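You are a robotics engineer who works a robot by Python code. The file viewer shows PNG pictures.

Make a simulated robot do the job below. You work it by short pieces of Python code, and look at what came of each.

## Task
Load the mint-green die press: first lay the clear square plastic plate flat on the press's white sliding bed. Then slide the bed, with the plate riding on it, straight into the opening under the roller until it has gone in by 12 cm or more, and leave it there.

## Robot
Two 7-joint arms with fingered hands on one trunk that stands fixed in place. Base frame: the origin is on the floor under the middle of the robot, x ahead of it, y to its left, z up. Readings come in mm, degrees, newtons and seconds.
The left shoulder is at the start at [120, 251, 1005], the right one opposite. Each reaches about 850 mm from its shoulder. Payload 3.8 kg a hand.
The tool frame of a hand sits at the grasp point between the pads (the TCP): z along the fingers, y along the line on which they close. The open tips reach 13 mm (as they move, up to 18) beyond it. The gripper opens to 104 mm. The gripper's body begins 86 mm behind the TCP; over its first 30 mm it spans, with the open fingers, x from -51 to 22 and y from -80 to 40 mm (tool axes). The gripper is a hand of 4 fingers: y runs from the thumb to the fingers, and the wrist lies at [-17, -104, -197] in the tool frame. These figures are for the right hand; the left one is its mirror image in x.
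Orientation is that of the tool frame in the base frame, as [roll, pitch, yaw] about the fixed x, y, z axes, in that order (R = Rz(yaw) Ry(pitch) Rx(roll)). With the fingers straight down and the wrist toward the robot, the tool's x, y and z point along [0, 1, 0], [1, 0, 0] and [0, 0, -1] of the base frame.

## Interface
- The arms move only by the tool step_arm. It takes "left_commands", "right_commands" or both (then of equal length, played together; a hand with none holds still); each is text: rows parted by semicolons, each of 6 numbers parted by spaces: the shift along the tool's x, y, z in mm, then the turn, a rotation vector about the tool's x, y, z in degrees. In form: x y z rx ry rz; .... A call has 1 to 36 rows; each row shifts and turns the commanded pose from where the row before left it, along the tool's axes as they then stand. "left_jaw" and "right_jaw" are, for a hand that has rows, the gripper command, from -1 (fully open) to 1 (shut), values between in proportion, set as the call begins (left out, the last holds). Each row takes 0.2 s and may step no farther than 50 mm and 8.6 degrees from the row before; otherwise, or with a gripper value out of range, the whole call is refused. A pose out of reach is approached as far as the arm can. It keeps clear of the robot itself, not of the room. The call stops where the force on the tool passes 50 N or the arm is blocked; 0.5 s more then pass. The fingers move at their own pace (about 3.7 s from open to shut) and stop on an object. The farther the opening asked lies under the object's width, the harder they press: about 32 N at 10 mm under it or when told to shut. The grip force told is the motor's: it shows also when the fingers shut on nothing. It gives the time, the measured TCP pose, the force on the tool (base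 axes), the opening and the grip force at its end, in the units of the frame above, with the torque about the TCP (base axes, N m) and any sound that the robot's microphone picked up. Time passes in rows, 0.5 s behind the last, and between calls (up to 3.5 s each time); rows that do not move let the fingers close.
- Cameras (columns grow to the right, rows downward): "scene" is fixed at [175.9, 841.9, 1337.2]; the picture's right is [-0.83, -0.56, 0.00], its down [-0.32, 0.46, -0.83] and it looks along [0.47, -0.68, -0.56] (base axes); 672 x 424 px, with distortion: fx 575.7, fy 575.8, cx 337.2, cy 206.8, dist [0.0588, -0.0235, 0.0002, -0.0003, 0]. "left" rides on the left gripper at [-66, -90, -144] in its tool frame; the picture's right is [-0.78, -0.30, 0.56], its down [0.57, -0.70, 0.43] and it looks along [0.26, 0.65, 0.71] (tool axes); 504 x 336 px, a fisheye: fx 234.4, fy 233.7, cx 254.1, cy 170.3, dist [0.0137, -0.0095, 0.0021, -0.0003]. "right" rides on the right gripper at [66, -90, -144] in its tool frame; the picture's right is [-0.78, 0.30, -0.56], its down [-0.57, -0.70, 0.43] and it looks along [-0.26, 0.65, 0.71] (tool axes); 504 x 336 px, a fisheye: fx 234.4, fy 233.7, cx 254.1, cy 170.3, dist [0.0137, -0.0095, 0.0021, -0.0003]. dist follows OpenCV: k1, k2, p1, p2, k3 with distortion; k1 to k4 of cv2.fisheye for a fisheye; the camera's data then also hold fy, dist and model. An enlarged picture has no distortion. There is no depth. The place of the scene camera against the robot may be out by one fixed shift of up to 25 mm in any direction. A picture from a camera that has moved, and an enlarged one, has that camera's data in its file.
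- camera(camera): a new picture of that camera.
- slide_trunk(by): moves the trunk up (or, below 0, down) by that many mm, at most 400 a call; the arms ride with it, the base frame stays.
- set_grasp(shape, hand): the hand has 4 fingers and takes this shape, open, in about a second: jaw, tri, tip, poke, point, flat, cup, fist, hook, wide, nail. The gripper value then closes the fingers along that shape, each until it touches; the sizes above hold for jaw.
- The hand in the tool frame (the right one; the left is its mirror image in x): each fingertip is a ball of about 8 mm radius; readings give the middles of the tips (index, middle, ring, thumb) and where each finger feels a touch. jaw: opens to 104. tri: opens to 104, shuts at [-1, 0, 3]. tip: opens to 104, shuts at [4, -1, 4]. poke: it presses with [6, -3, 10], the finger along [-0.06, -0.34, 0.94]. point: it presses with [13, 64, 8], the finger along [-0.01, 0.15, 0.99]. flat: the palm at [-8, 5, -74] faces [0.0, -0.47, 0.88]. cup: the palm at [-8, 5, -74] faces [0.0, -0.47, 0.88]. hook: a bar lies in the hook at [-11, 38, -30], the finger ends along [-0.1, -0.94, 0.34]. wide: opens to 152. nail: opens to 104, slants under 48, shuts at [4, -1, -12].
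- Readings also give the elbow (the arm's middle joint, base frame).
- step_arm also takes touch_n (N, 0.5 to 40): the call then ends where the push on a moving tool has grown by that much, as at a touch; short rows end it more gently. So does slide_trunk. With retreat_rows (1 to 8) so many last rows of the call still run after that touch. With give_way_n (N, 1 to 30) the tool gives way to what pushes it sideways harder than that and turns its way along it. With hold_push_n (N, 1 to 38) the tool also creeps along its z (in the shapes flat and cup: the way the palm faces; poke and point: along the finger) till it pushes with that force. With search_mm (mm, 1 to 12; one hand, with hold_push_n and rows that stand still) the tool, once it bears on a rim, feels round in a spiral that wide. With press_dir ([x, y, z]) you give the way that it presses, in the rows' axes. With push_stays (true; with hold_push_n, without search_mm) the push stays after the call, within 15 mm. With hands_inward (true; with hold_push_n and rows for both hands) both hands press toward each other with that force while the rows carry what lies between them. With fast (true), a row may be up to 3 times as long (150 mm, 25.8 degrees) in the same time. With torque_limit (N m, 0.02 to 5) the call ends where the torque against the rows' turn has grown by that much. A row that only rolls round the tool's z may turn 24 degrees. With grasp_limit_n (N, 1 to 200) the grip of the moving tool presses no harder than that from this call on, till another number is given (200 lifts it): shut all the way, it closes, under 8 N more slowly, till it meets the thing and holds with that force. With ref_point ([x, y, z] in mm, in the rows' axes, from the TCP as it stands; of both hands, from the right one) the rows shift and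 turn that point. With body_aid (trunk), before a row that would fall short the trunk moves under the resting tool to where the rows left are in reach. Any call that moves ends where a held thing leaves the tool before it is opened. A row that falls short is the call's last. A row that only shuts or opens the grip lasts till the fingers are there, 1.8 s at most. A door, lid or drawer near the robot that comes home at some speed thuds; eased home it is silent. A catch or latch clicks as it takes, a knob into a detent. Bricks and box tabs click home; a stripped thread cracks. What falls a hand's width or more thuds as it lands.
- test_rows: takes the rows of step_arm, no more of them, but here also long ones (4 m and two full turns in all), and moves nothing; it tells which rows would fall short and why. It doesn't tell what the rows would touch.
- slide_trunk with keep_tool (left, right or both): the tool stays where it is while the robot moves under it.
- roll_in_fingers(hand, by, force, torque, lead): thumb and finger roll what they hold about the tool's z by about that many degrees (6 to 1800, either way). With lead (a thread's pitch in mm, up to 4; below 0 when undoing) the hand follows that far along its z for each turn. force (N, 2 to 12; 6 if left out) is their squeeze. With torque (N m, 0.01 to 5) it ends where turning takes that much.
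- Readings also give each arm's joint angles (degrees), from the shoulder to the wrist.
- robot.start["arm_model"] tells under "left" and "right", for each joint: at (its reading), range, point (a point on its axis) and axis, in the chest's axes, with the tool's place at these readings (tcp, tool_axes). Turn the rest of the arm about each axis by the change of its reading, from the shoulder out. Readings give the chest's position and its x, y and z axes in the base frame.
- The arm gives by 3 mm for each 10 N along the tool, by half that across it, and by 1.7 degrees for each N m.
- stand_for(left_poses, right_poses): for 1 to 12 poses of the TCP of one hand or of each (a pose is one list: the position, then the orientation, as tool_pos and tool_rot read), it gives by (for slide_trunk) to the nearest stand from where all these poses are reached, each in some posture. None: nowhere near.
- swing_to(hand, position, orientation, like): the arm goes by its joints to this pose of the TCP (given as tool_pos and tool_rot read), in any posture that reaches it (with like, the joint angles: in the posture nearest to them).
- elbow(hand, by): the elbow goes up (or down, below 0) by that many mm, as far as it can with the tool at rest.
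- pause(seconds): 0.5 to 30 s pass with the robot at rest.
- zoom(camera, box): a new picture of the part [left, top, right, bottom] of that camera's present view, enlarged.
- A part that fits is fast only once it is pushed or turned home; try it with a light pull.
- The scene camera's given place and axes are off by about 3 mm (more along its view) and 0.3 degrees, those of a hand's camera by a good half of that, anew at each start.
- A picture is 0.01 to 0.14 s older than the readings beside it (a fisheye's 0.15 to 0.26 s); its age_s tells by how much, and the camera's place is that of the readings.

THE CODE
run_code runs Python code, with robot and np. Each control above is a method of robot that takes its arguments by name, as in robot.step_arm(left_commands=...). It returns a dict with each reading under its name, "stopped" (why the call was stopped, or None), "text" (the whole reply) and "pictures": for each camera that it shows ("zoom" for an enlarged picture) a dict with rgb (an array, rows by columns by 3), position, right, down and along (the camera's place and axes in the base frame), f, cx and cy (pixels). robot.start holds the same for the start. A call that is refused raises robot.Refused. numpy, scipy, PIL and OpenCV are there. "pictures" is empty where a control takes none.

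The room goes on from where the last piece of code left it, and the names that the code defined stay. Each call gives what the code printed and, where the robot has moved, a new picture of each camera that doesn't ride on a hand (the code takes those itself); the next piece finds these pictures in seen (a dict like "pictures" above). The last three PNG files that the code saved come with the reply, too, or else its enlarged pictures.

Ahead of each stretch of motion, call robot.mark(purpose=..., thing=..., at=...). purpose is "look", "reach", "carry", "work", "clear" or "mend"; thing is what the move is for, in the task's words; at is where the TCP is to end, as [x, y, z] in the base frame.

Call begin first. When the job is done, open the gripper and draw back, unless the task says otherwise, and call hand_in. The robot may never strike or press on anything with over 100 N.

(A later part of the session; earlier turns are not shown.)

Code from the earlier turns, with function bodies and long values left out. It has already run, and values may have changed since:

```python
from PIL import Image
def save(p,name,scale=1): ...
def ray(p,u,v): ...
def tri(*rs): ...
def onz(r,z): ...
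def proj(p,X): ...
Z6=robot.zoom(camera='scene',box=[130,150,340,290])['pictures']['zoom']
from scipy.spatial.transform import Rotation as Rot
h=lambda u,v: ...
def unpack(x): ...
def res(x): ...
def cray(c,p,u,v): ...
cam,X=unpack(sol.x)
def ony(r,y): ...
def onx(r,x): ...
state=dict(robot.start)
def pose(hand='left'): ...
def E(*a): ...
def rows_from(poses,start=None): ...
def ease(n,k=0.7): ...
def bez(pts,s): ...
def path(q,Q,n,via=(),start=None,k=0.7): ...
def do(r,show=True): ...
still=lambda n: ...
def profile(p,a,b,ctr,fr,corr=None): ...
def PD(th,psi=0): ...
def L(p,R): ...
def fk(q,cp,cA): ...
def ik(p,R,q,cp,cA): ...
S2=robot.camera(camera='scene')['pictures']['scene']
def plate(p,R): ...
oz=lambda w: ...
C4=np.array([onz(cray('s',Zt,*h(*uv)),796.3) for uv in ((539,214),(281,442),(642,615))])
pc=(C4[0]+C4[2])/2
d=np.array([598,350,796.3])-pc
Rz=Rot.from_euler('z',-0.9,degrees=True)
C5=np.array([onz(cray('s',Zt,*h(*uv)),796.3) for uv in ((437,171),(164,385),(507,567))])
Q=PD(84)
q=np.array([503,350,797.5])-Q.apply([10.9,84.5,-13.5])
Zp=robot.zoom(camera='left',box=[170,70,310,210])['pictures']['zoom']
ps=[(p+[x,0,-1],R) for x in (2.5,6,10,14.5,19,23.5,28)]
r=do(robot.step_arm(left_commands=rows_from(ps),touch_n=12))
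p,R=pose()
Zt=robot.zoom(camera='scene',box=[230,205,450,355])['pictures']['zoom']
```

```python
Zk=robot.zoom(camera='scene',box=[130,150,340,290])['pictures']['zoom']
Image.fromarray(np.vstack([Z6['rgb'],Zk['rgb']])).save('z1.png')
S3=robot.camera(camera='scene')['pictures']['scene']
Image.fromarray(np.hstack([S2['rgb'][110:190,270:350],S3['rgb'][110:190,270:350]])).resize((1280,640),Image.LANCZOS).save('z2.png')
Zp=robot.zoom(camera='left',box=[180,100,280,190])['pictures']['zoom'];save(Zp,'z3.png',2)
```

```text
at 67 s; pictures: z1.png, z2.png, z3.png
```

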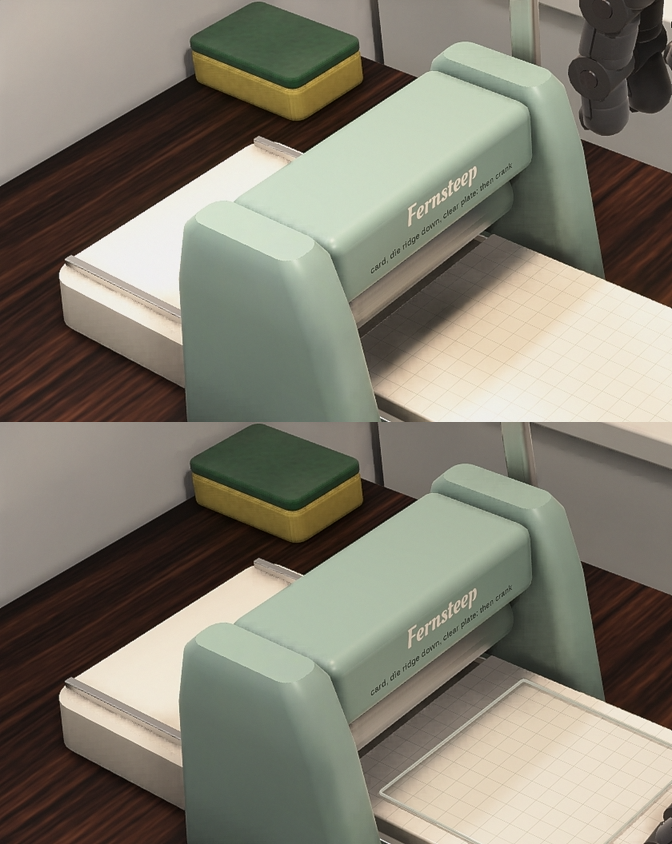

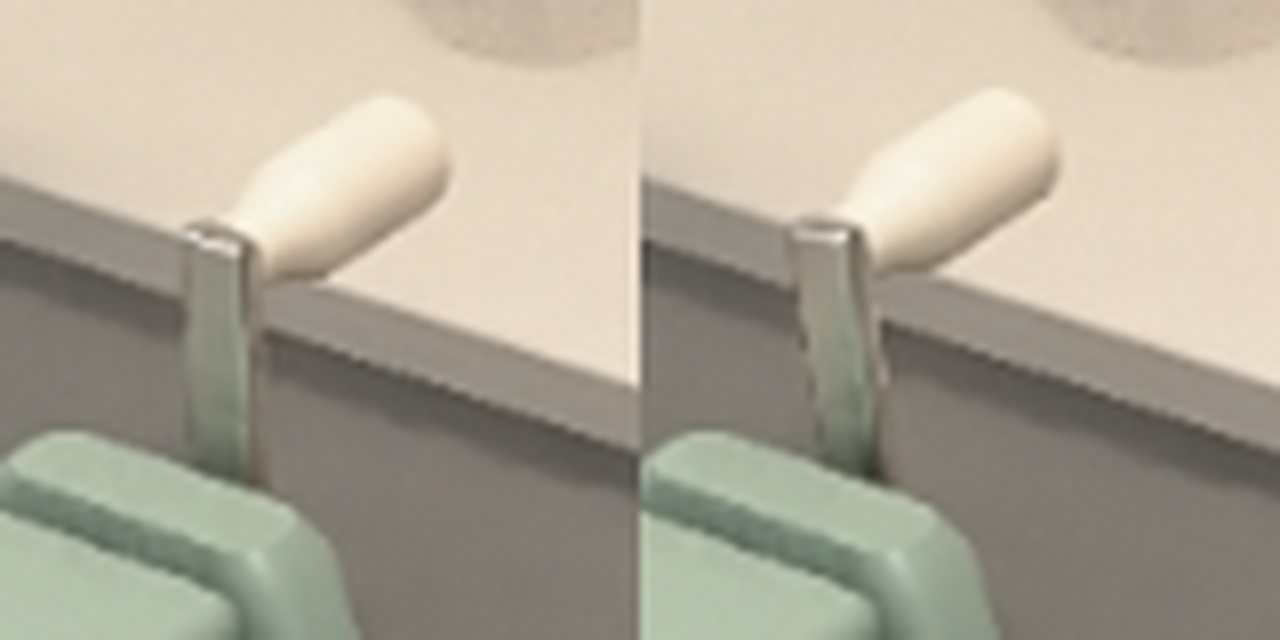

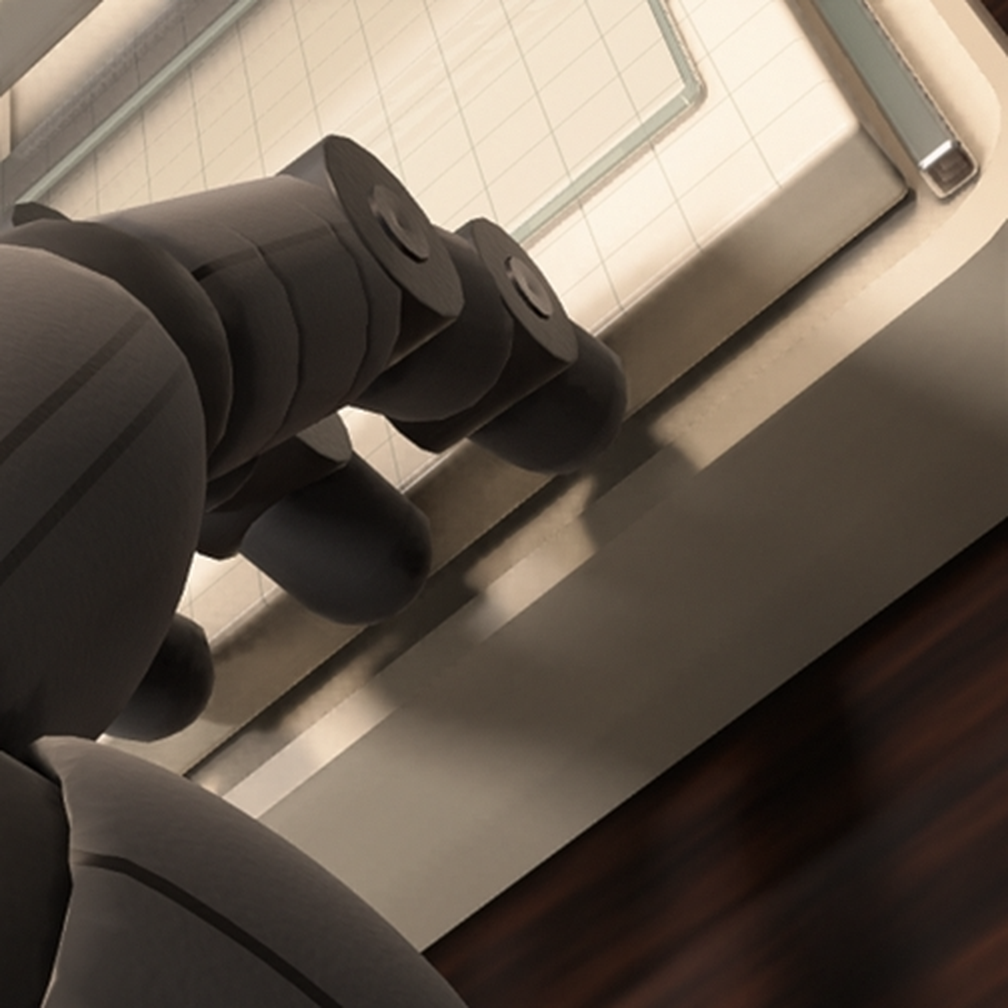

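```python
p,R=pose()
robot.mark(purpose='work',thing="press's white sliding bed",at=[566,339,772])
ps=[(p+[-3,0,-1],R),(p+[-3,0,-4],R)]+[(p+[x,0,-4.2],R) for x in np.arange(-1,28,2.4)]
r=do(robot.step_arm(left_commands=rows_from(ps),touch_n=25))
p,R=pose();print(p+R.apply(np.array(state['left_fingertips'])))
print([None if t is None else p+R.apply(t) for t in r.get('left_touch',[])])
Zt=robot.zoom(camera='scene',box=[230,205,450,355])['pictures']['zoom'];save(Zt,'z2.png',2)
Zp=robot.zoom(camera='left',box=[180,100,280,190])['pictures']['zoom'];save(Zp,'z3.png',2)
```

```text
time: 70.6
left_tool_pos: [456.3, 339.3, 772.0]
left_tool_rot: [173.4, 0.1, 90.0]
left_contact_force: [-10.9, 0.0, 5.1]
left_wrist_torque: [0.07, -0.62, 0.1]
left_gripper_width: 151.2
left_gripper_force: 0.1
left_shape: wide
left_fingertips: [[-15.0, 82.6, -15.5], [10.9, 82.3, -13.3], [37.4, 84.3, -17.2], [0.7, -83.9, -14.2]]
left_touch: [-, [14.1, 91.3, -13.0], [32.9, 90.7, -10.9], -]
left_joint angles: [-3.7, 16.9, 7.3, 113.7, 18.2, -62.5, 0.3]
left_elbow: [35.7, 346.3, 899.5]
left joints allow a turn about the tool's z of: [210.0, -30.0]
[[536.6 324.3 796.9]
 [536.5 350.2 794.7]
 [538.1 376.7 798.7]
 [371.3 340.  776.5]]
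[None, array([545.5, 353.4, 795.4]), array([545.1, 372.2, 793.2]), None]
at 71 s; pictures: scene, z2.png, z3.png
```

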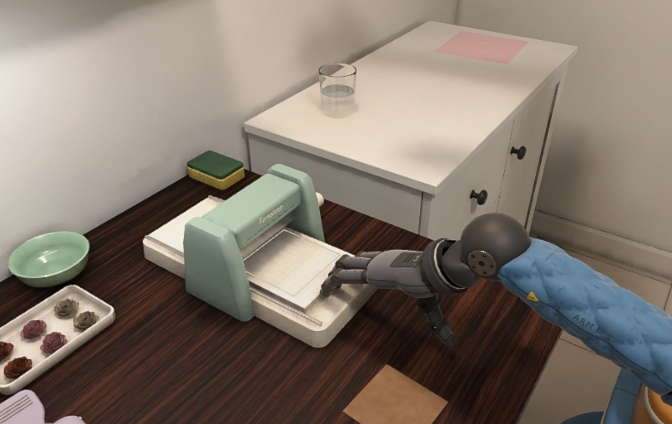

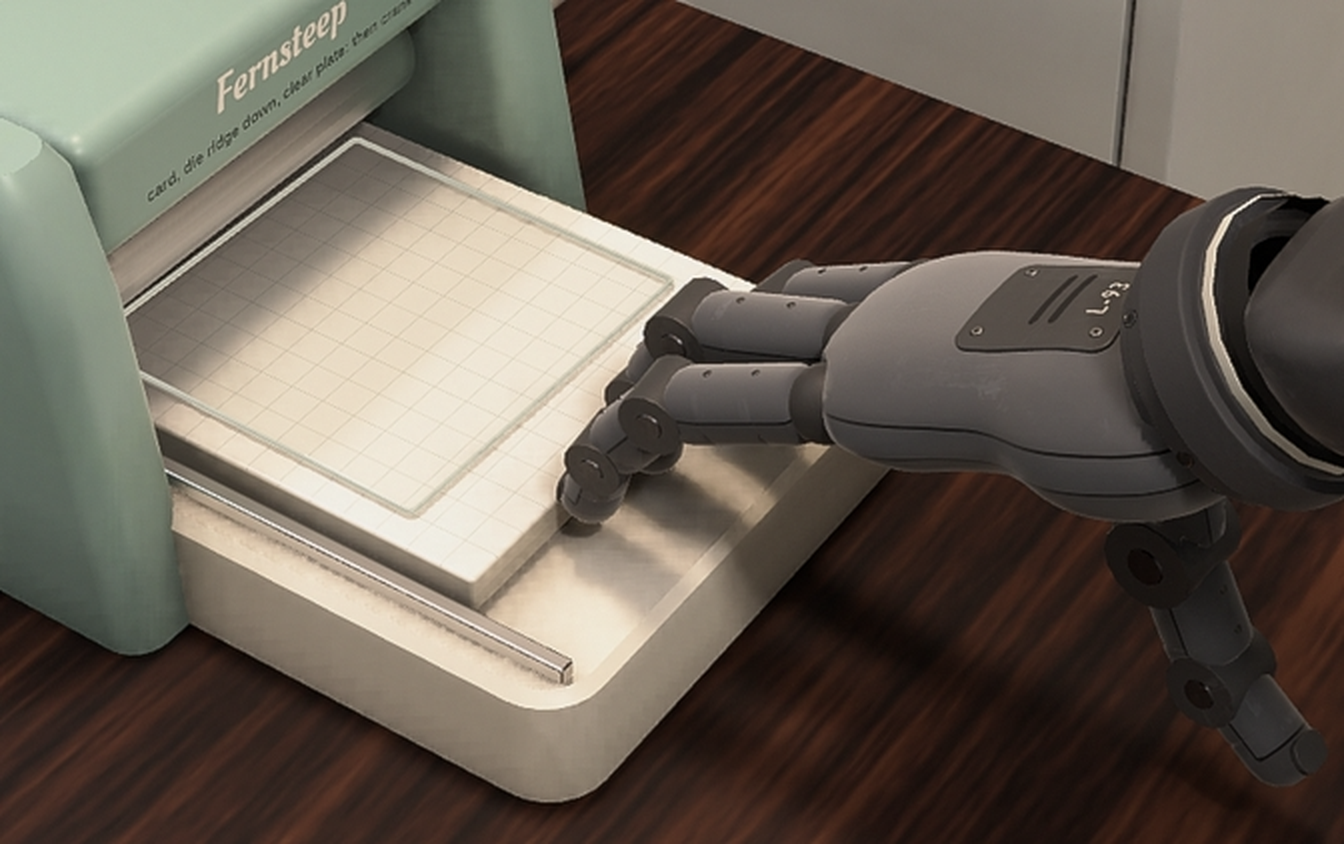

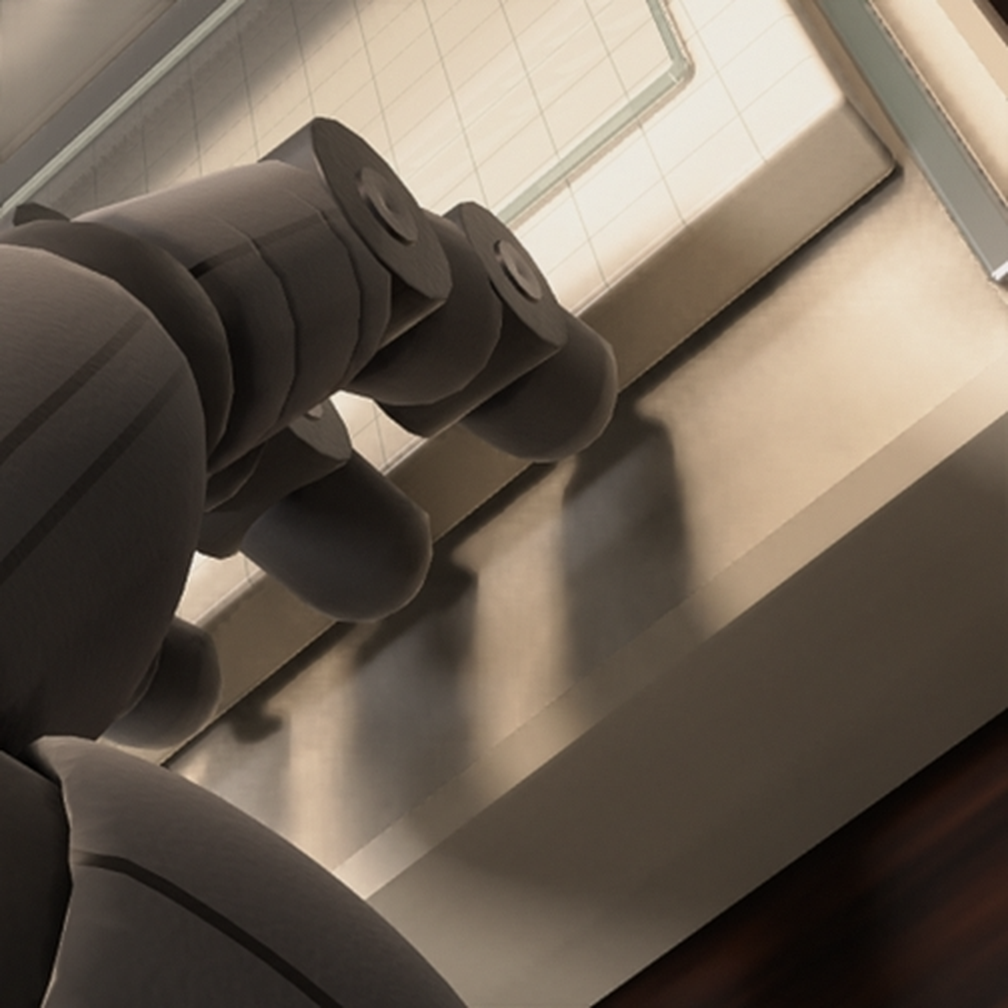

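```python
b=onz(cray('s',Zt,*h(472,583)),794.8);print('bed corner',b,b[0]-X['bNL'][0])
rest=137-(b[0]-X['bNL'][0])
p,R=pose();Rc=E(174.3,0.2,89.9)
robot.mark(purpose='work',thing="press's white sliding bed",at=(p+[rest,0,0]).round().tolist())
ps=[(p+[rest*s,0,0],Rc) for s in ease(36,0.15)]
r=do(robot.step_arm(left_commands=rows_from(ps,start=(p,Rc)),touch_n=16))
p,R=pose();print(p+R.apply(np.array(state['left_fingertips'])))
print([None if t is None else p+R.apply(t) for t in r.get('left_touch',[])])
Zt=robot.zoom(camera='scene',box=[130,170,390,345])['pictures']['zoom'];save(Zt,'z2.png',2)
Zp=robot.zoom(camera='left',box=[170,80,300,210])['pictures']['zoom'];save(Zp,'z3.png',2)
```

```text
bed corner [547.  414.9 794.8] 28.286547853594925
time: 78.5
left_tool_pos: [565.3, 340.4, 772.3]
left_tool_rot: [174.0, 0.1, 89.9]
left_contact_force: [-8.6, -1.3, 1.4]
left_wrist_torque: [0.08, -0.37, 0.01]
left_gripper_width: 151.2
left_gripper_force: 0.1
left_shape: wide
left_fingertips: [[-15.0, 82.6, -15.5], [11.5, 85.1, -13.5], [36.7, 82.5, -17.3], [0.7, -83.9, -14.2]]
left_touch: [-, [13.5, 92.2, -13.7], -, -]
left_joint angles: [16.6, 16.5, 1.6, 92.1, 17.2, -61.1, -1.2]
left_elbow: [141.8, 344.9, 909.9]
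left joints allow a turn about the tool's z of: [110.0, -150.0]
[[645.8 325.3 796.4]
 [648.5 351.8 794.6]
 [645.6 377.  798.1]
 [480.4 341.3 777.7]]
[None, array([655.6, 353.8, 795.5]), None, None]
at 78 s; pictures: scene, z2.png, z3.png
```

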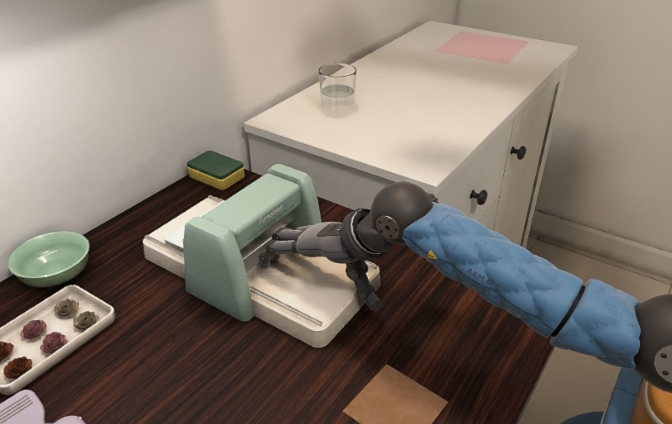

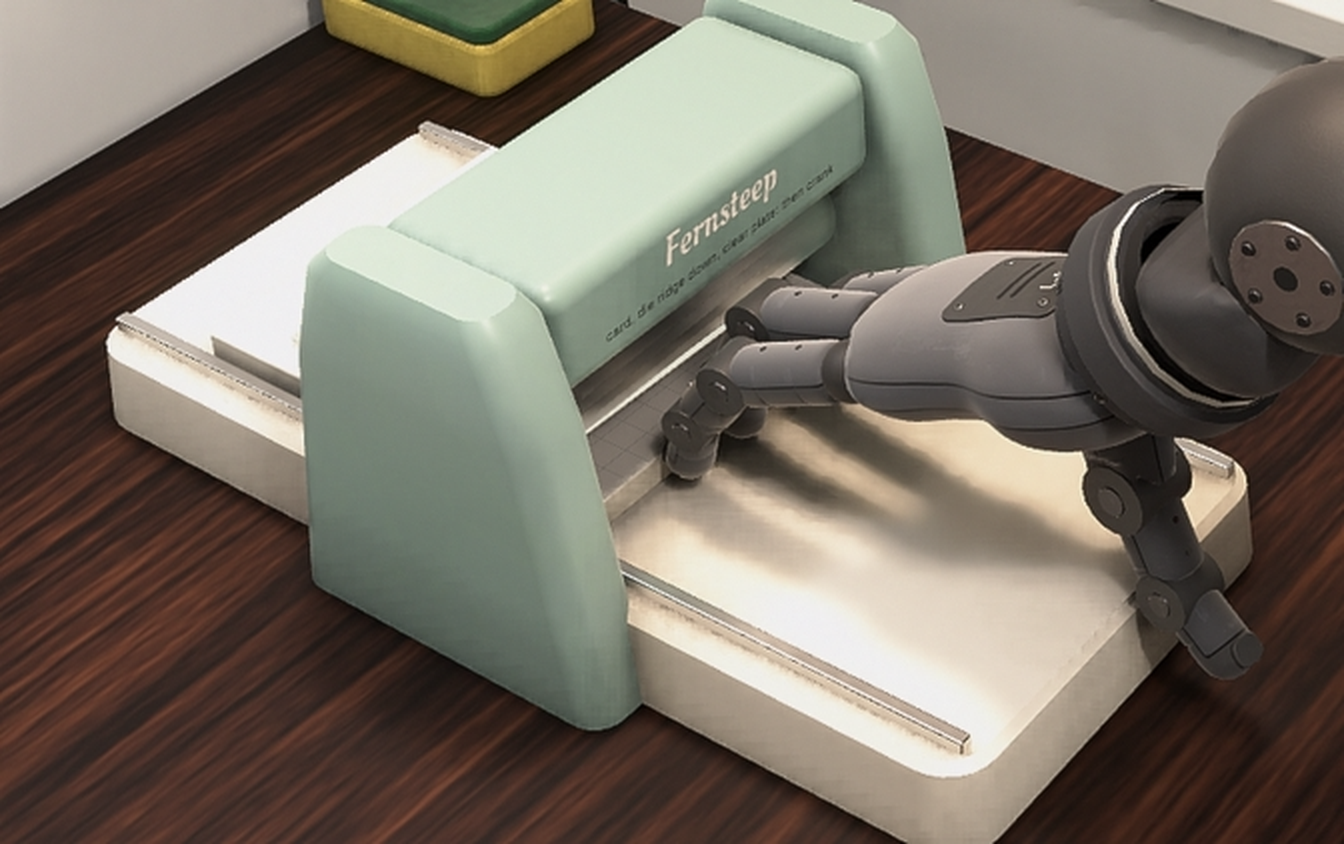

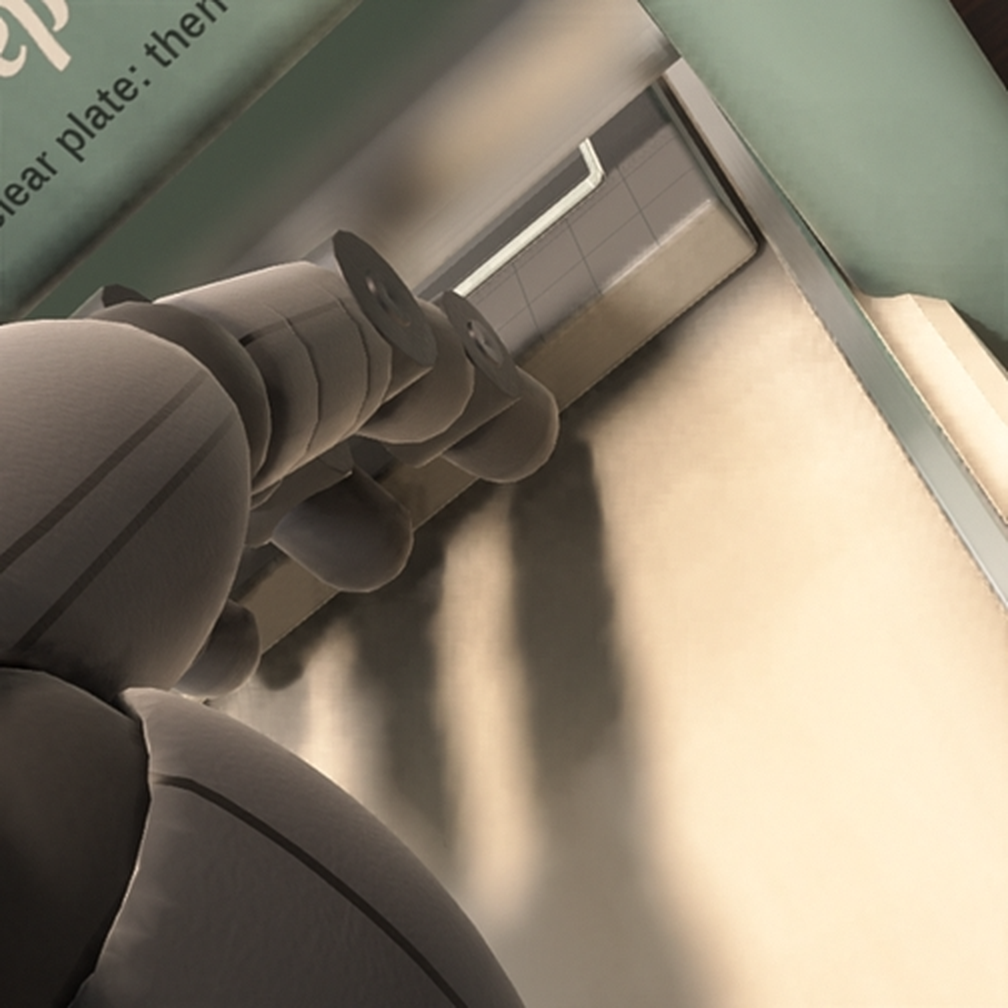

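```python
fl=onz(cray('s',Zt,*h(211,337)),794.8);re=onz(cray('s',Zt,*h(630,479)),794.8)
print('far-left corner',fl,fl[0]-678.7,'rear edge',re,re[0]-518.7)
assert re[0]-518.7>130
p,R=pose();q=p+[-125,0,110]
robot.mark(purpose='clear',thing="press's white sliding bed",at=q.round().tolist())
r=do(robot.step_arm(left_commands=rows_from(path(q,R,10,via=[p+[-80,0,8]]))))
Zt=robot.zoom(camera='scene',box=[130,170,390,345])['pictures']['zoom'];save(Zt,'z1.png',2)
Zf=robot.zoom(camera='scene',box=[150,195,230,260])['pictures']['zoom'];save(Zf,'z2.png',2)
R1=robot.camera(camera='right')['pictures']['right'];uv=proj(R1,[735,350,796])[0];print(uv)
Zr=robot.zoom(camera='right',box=[max(0,int(uv[0]-50)),int(uv[1]-50),int(uv[0]+50),int(uv[1]+50)])['pictures']['zoom'];save(Zr,'z3.png',2)
```

```text
far-left corner [814.9 415.8 794.8] 136.200448973609 rear edge [658.  393.5 794.8] 139.25210842011143
time: 81.0
left_tool_pos: [441.6, 339.1, 882.5]
left_tool_rot: [174.3, 0.2, 89.9]
left_contact_force: [0.6, -0.4, 0.3]
left_wrist_torque: [0.04, 0.0, -0.02]
left_gripper_width: 151.2
left_gripper_force: 0.1
left_shape: wide
left_fingertips: [[-15.0, 82.6, -15.5], [10.9, 84.3, -13.8], [36.7, 82.5, -17.3], [0.7, -83.9, -14.2]]
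left_joint angles: [1.6, 21.0, 11.2, 130.0, 22.9, -84.9, 5.2]
left_elbow: [63.1, 370.8, 910.8]
left joints allow a turn about the tool's z of: [220.0, -90.0]
[ 83.7 147.4]
at 81 s; pictures: scene, z1.png, z2.png, z3.png
```

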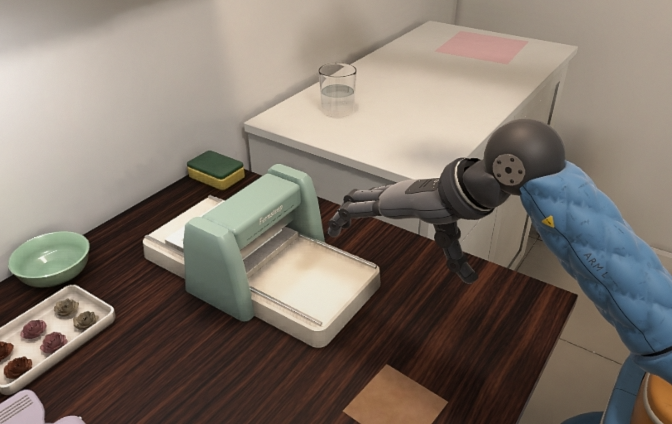

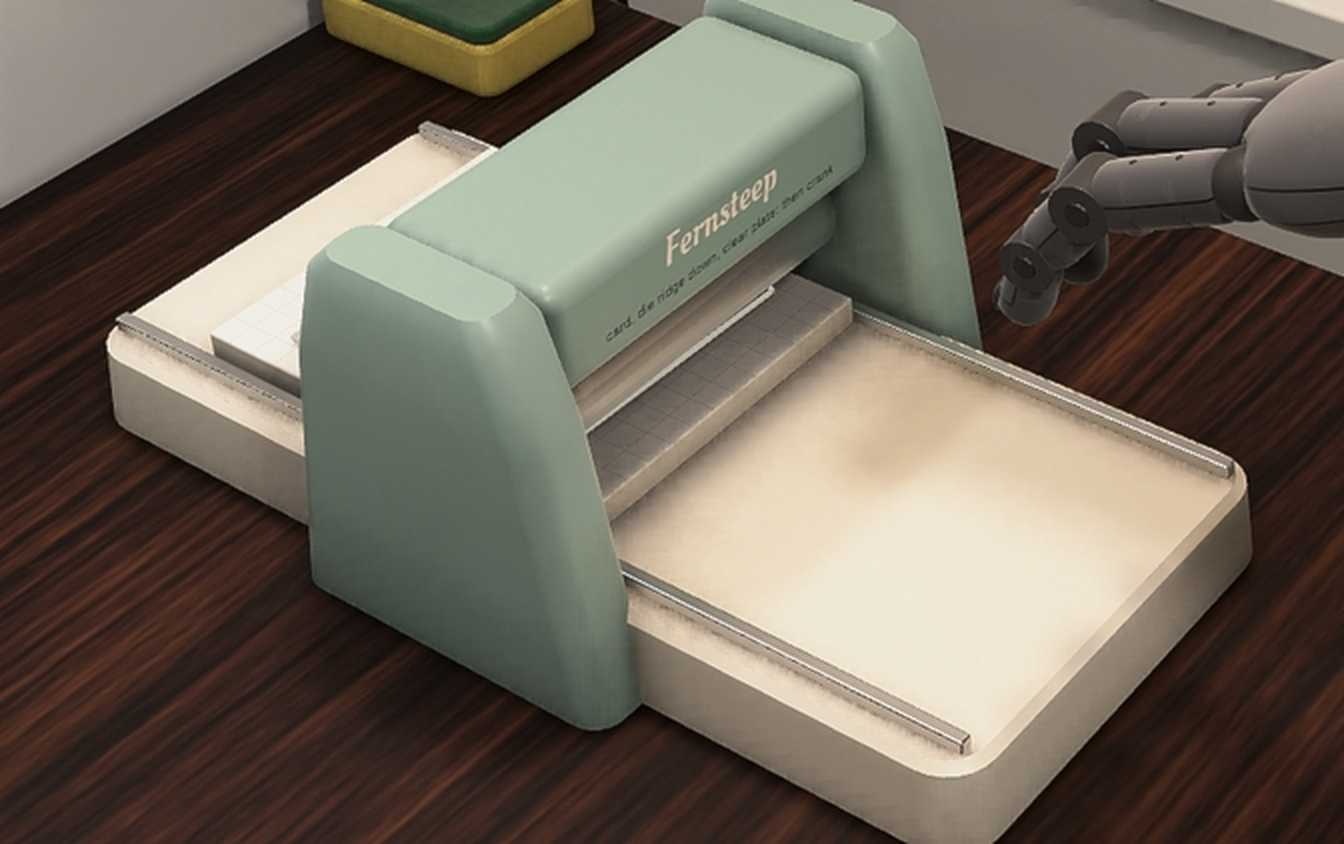

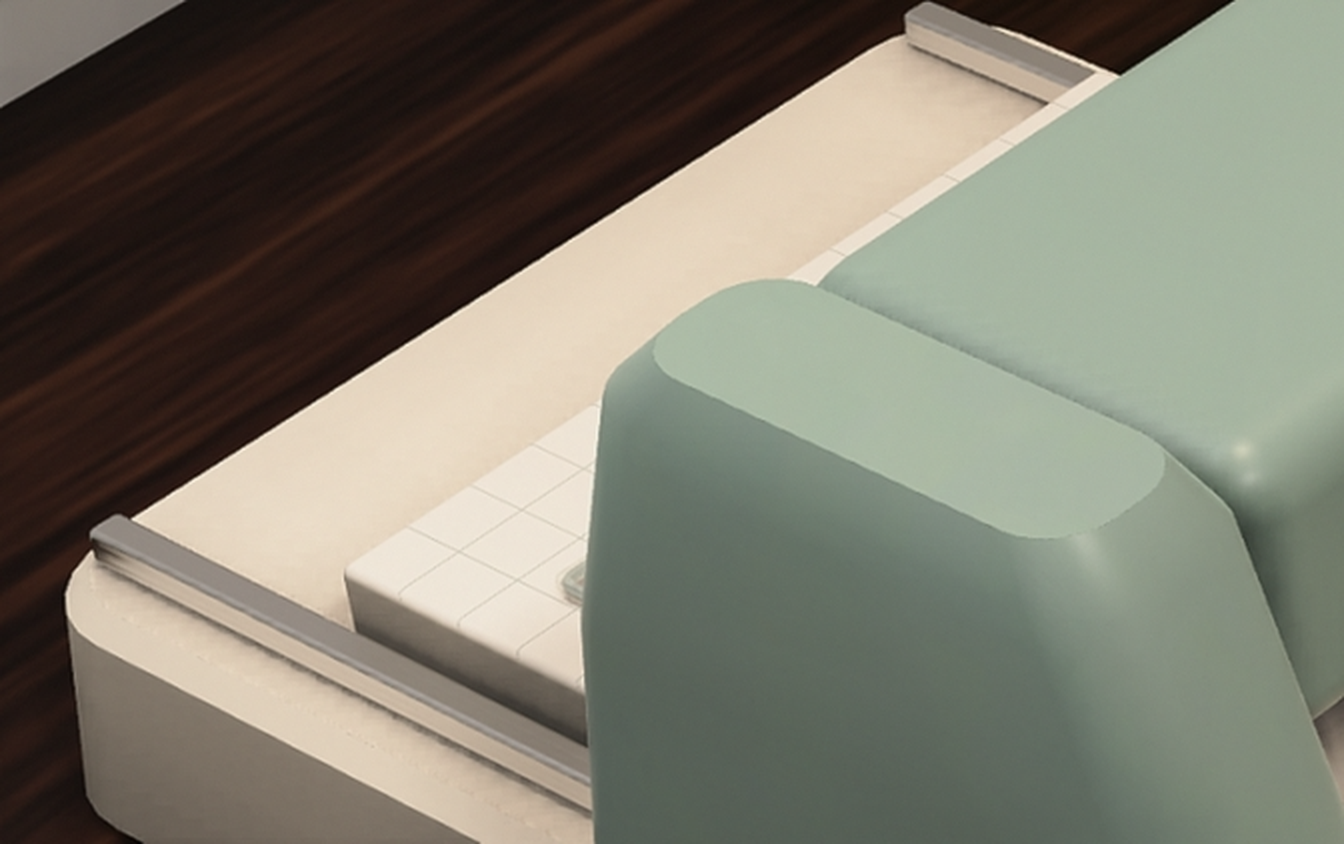

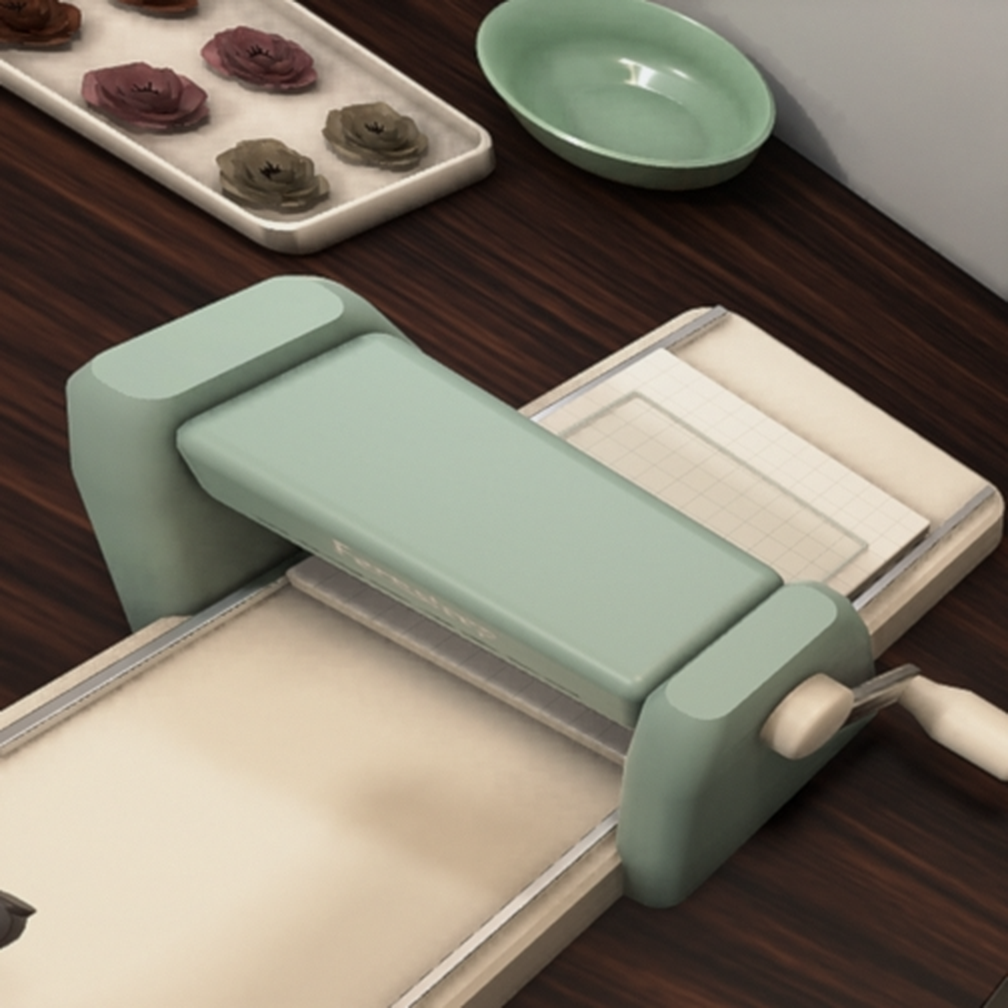

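Request:
hand_in()

```text
Handed in.
```

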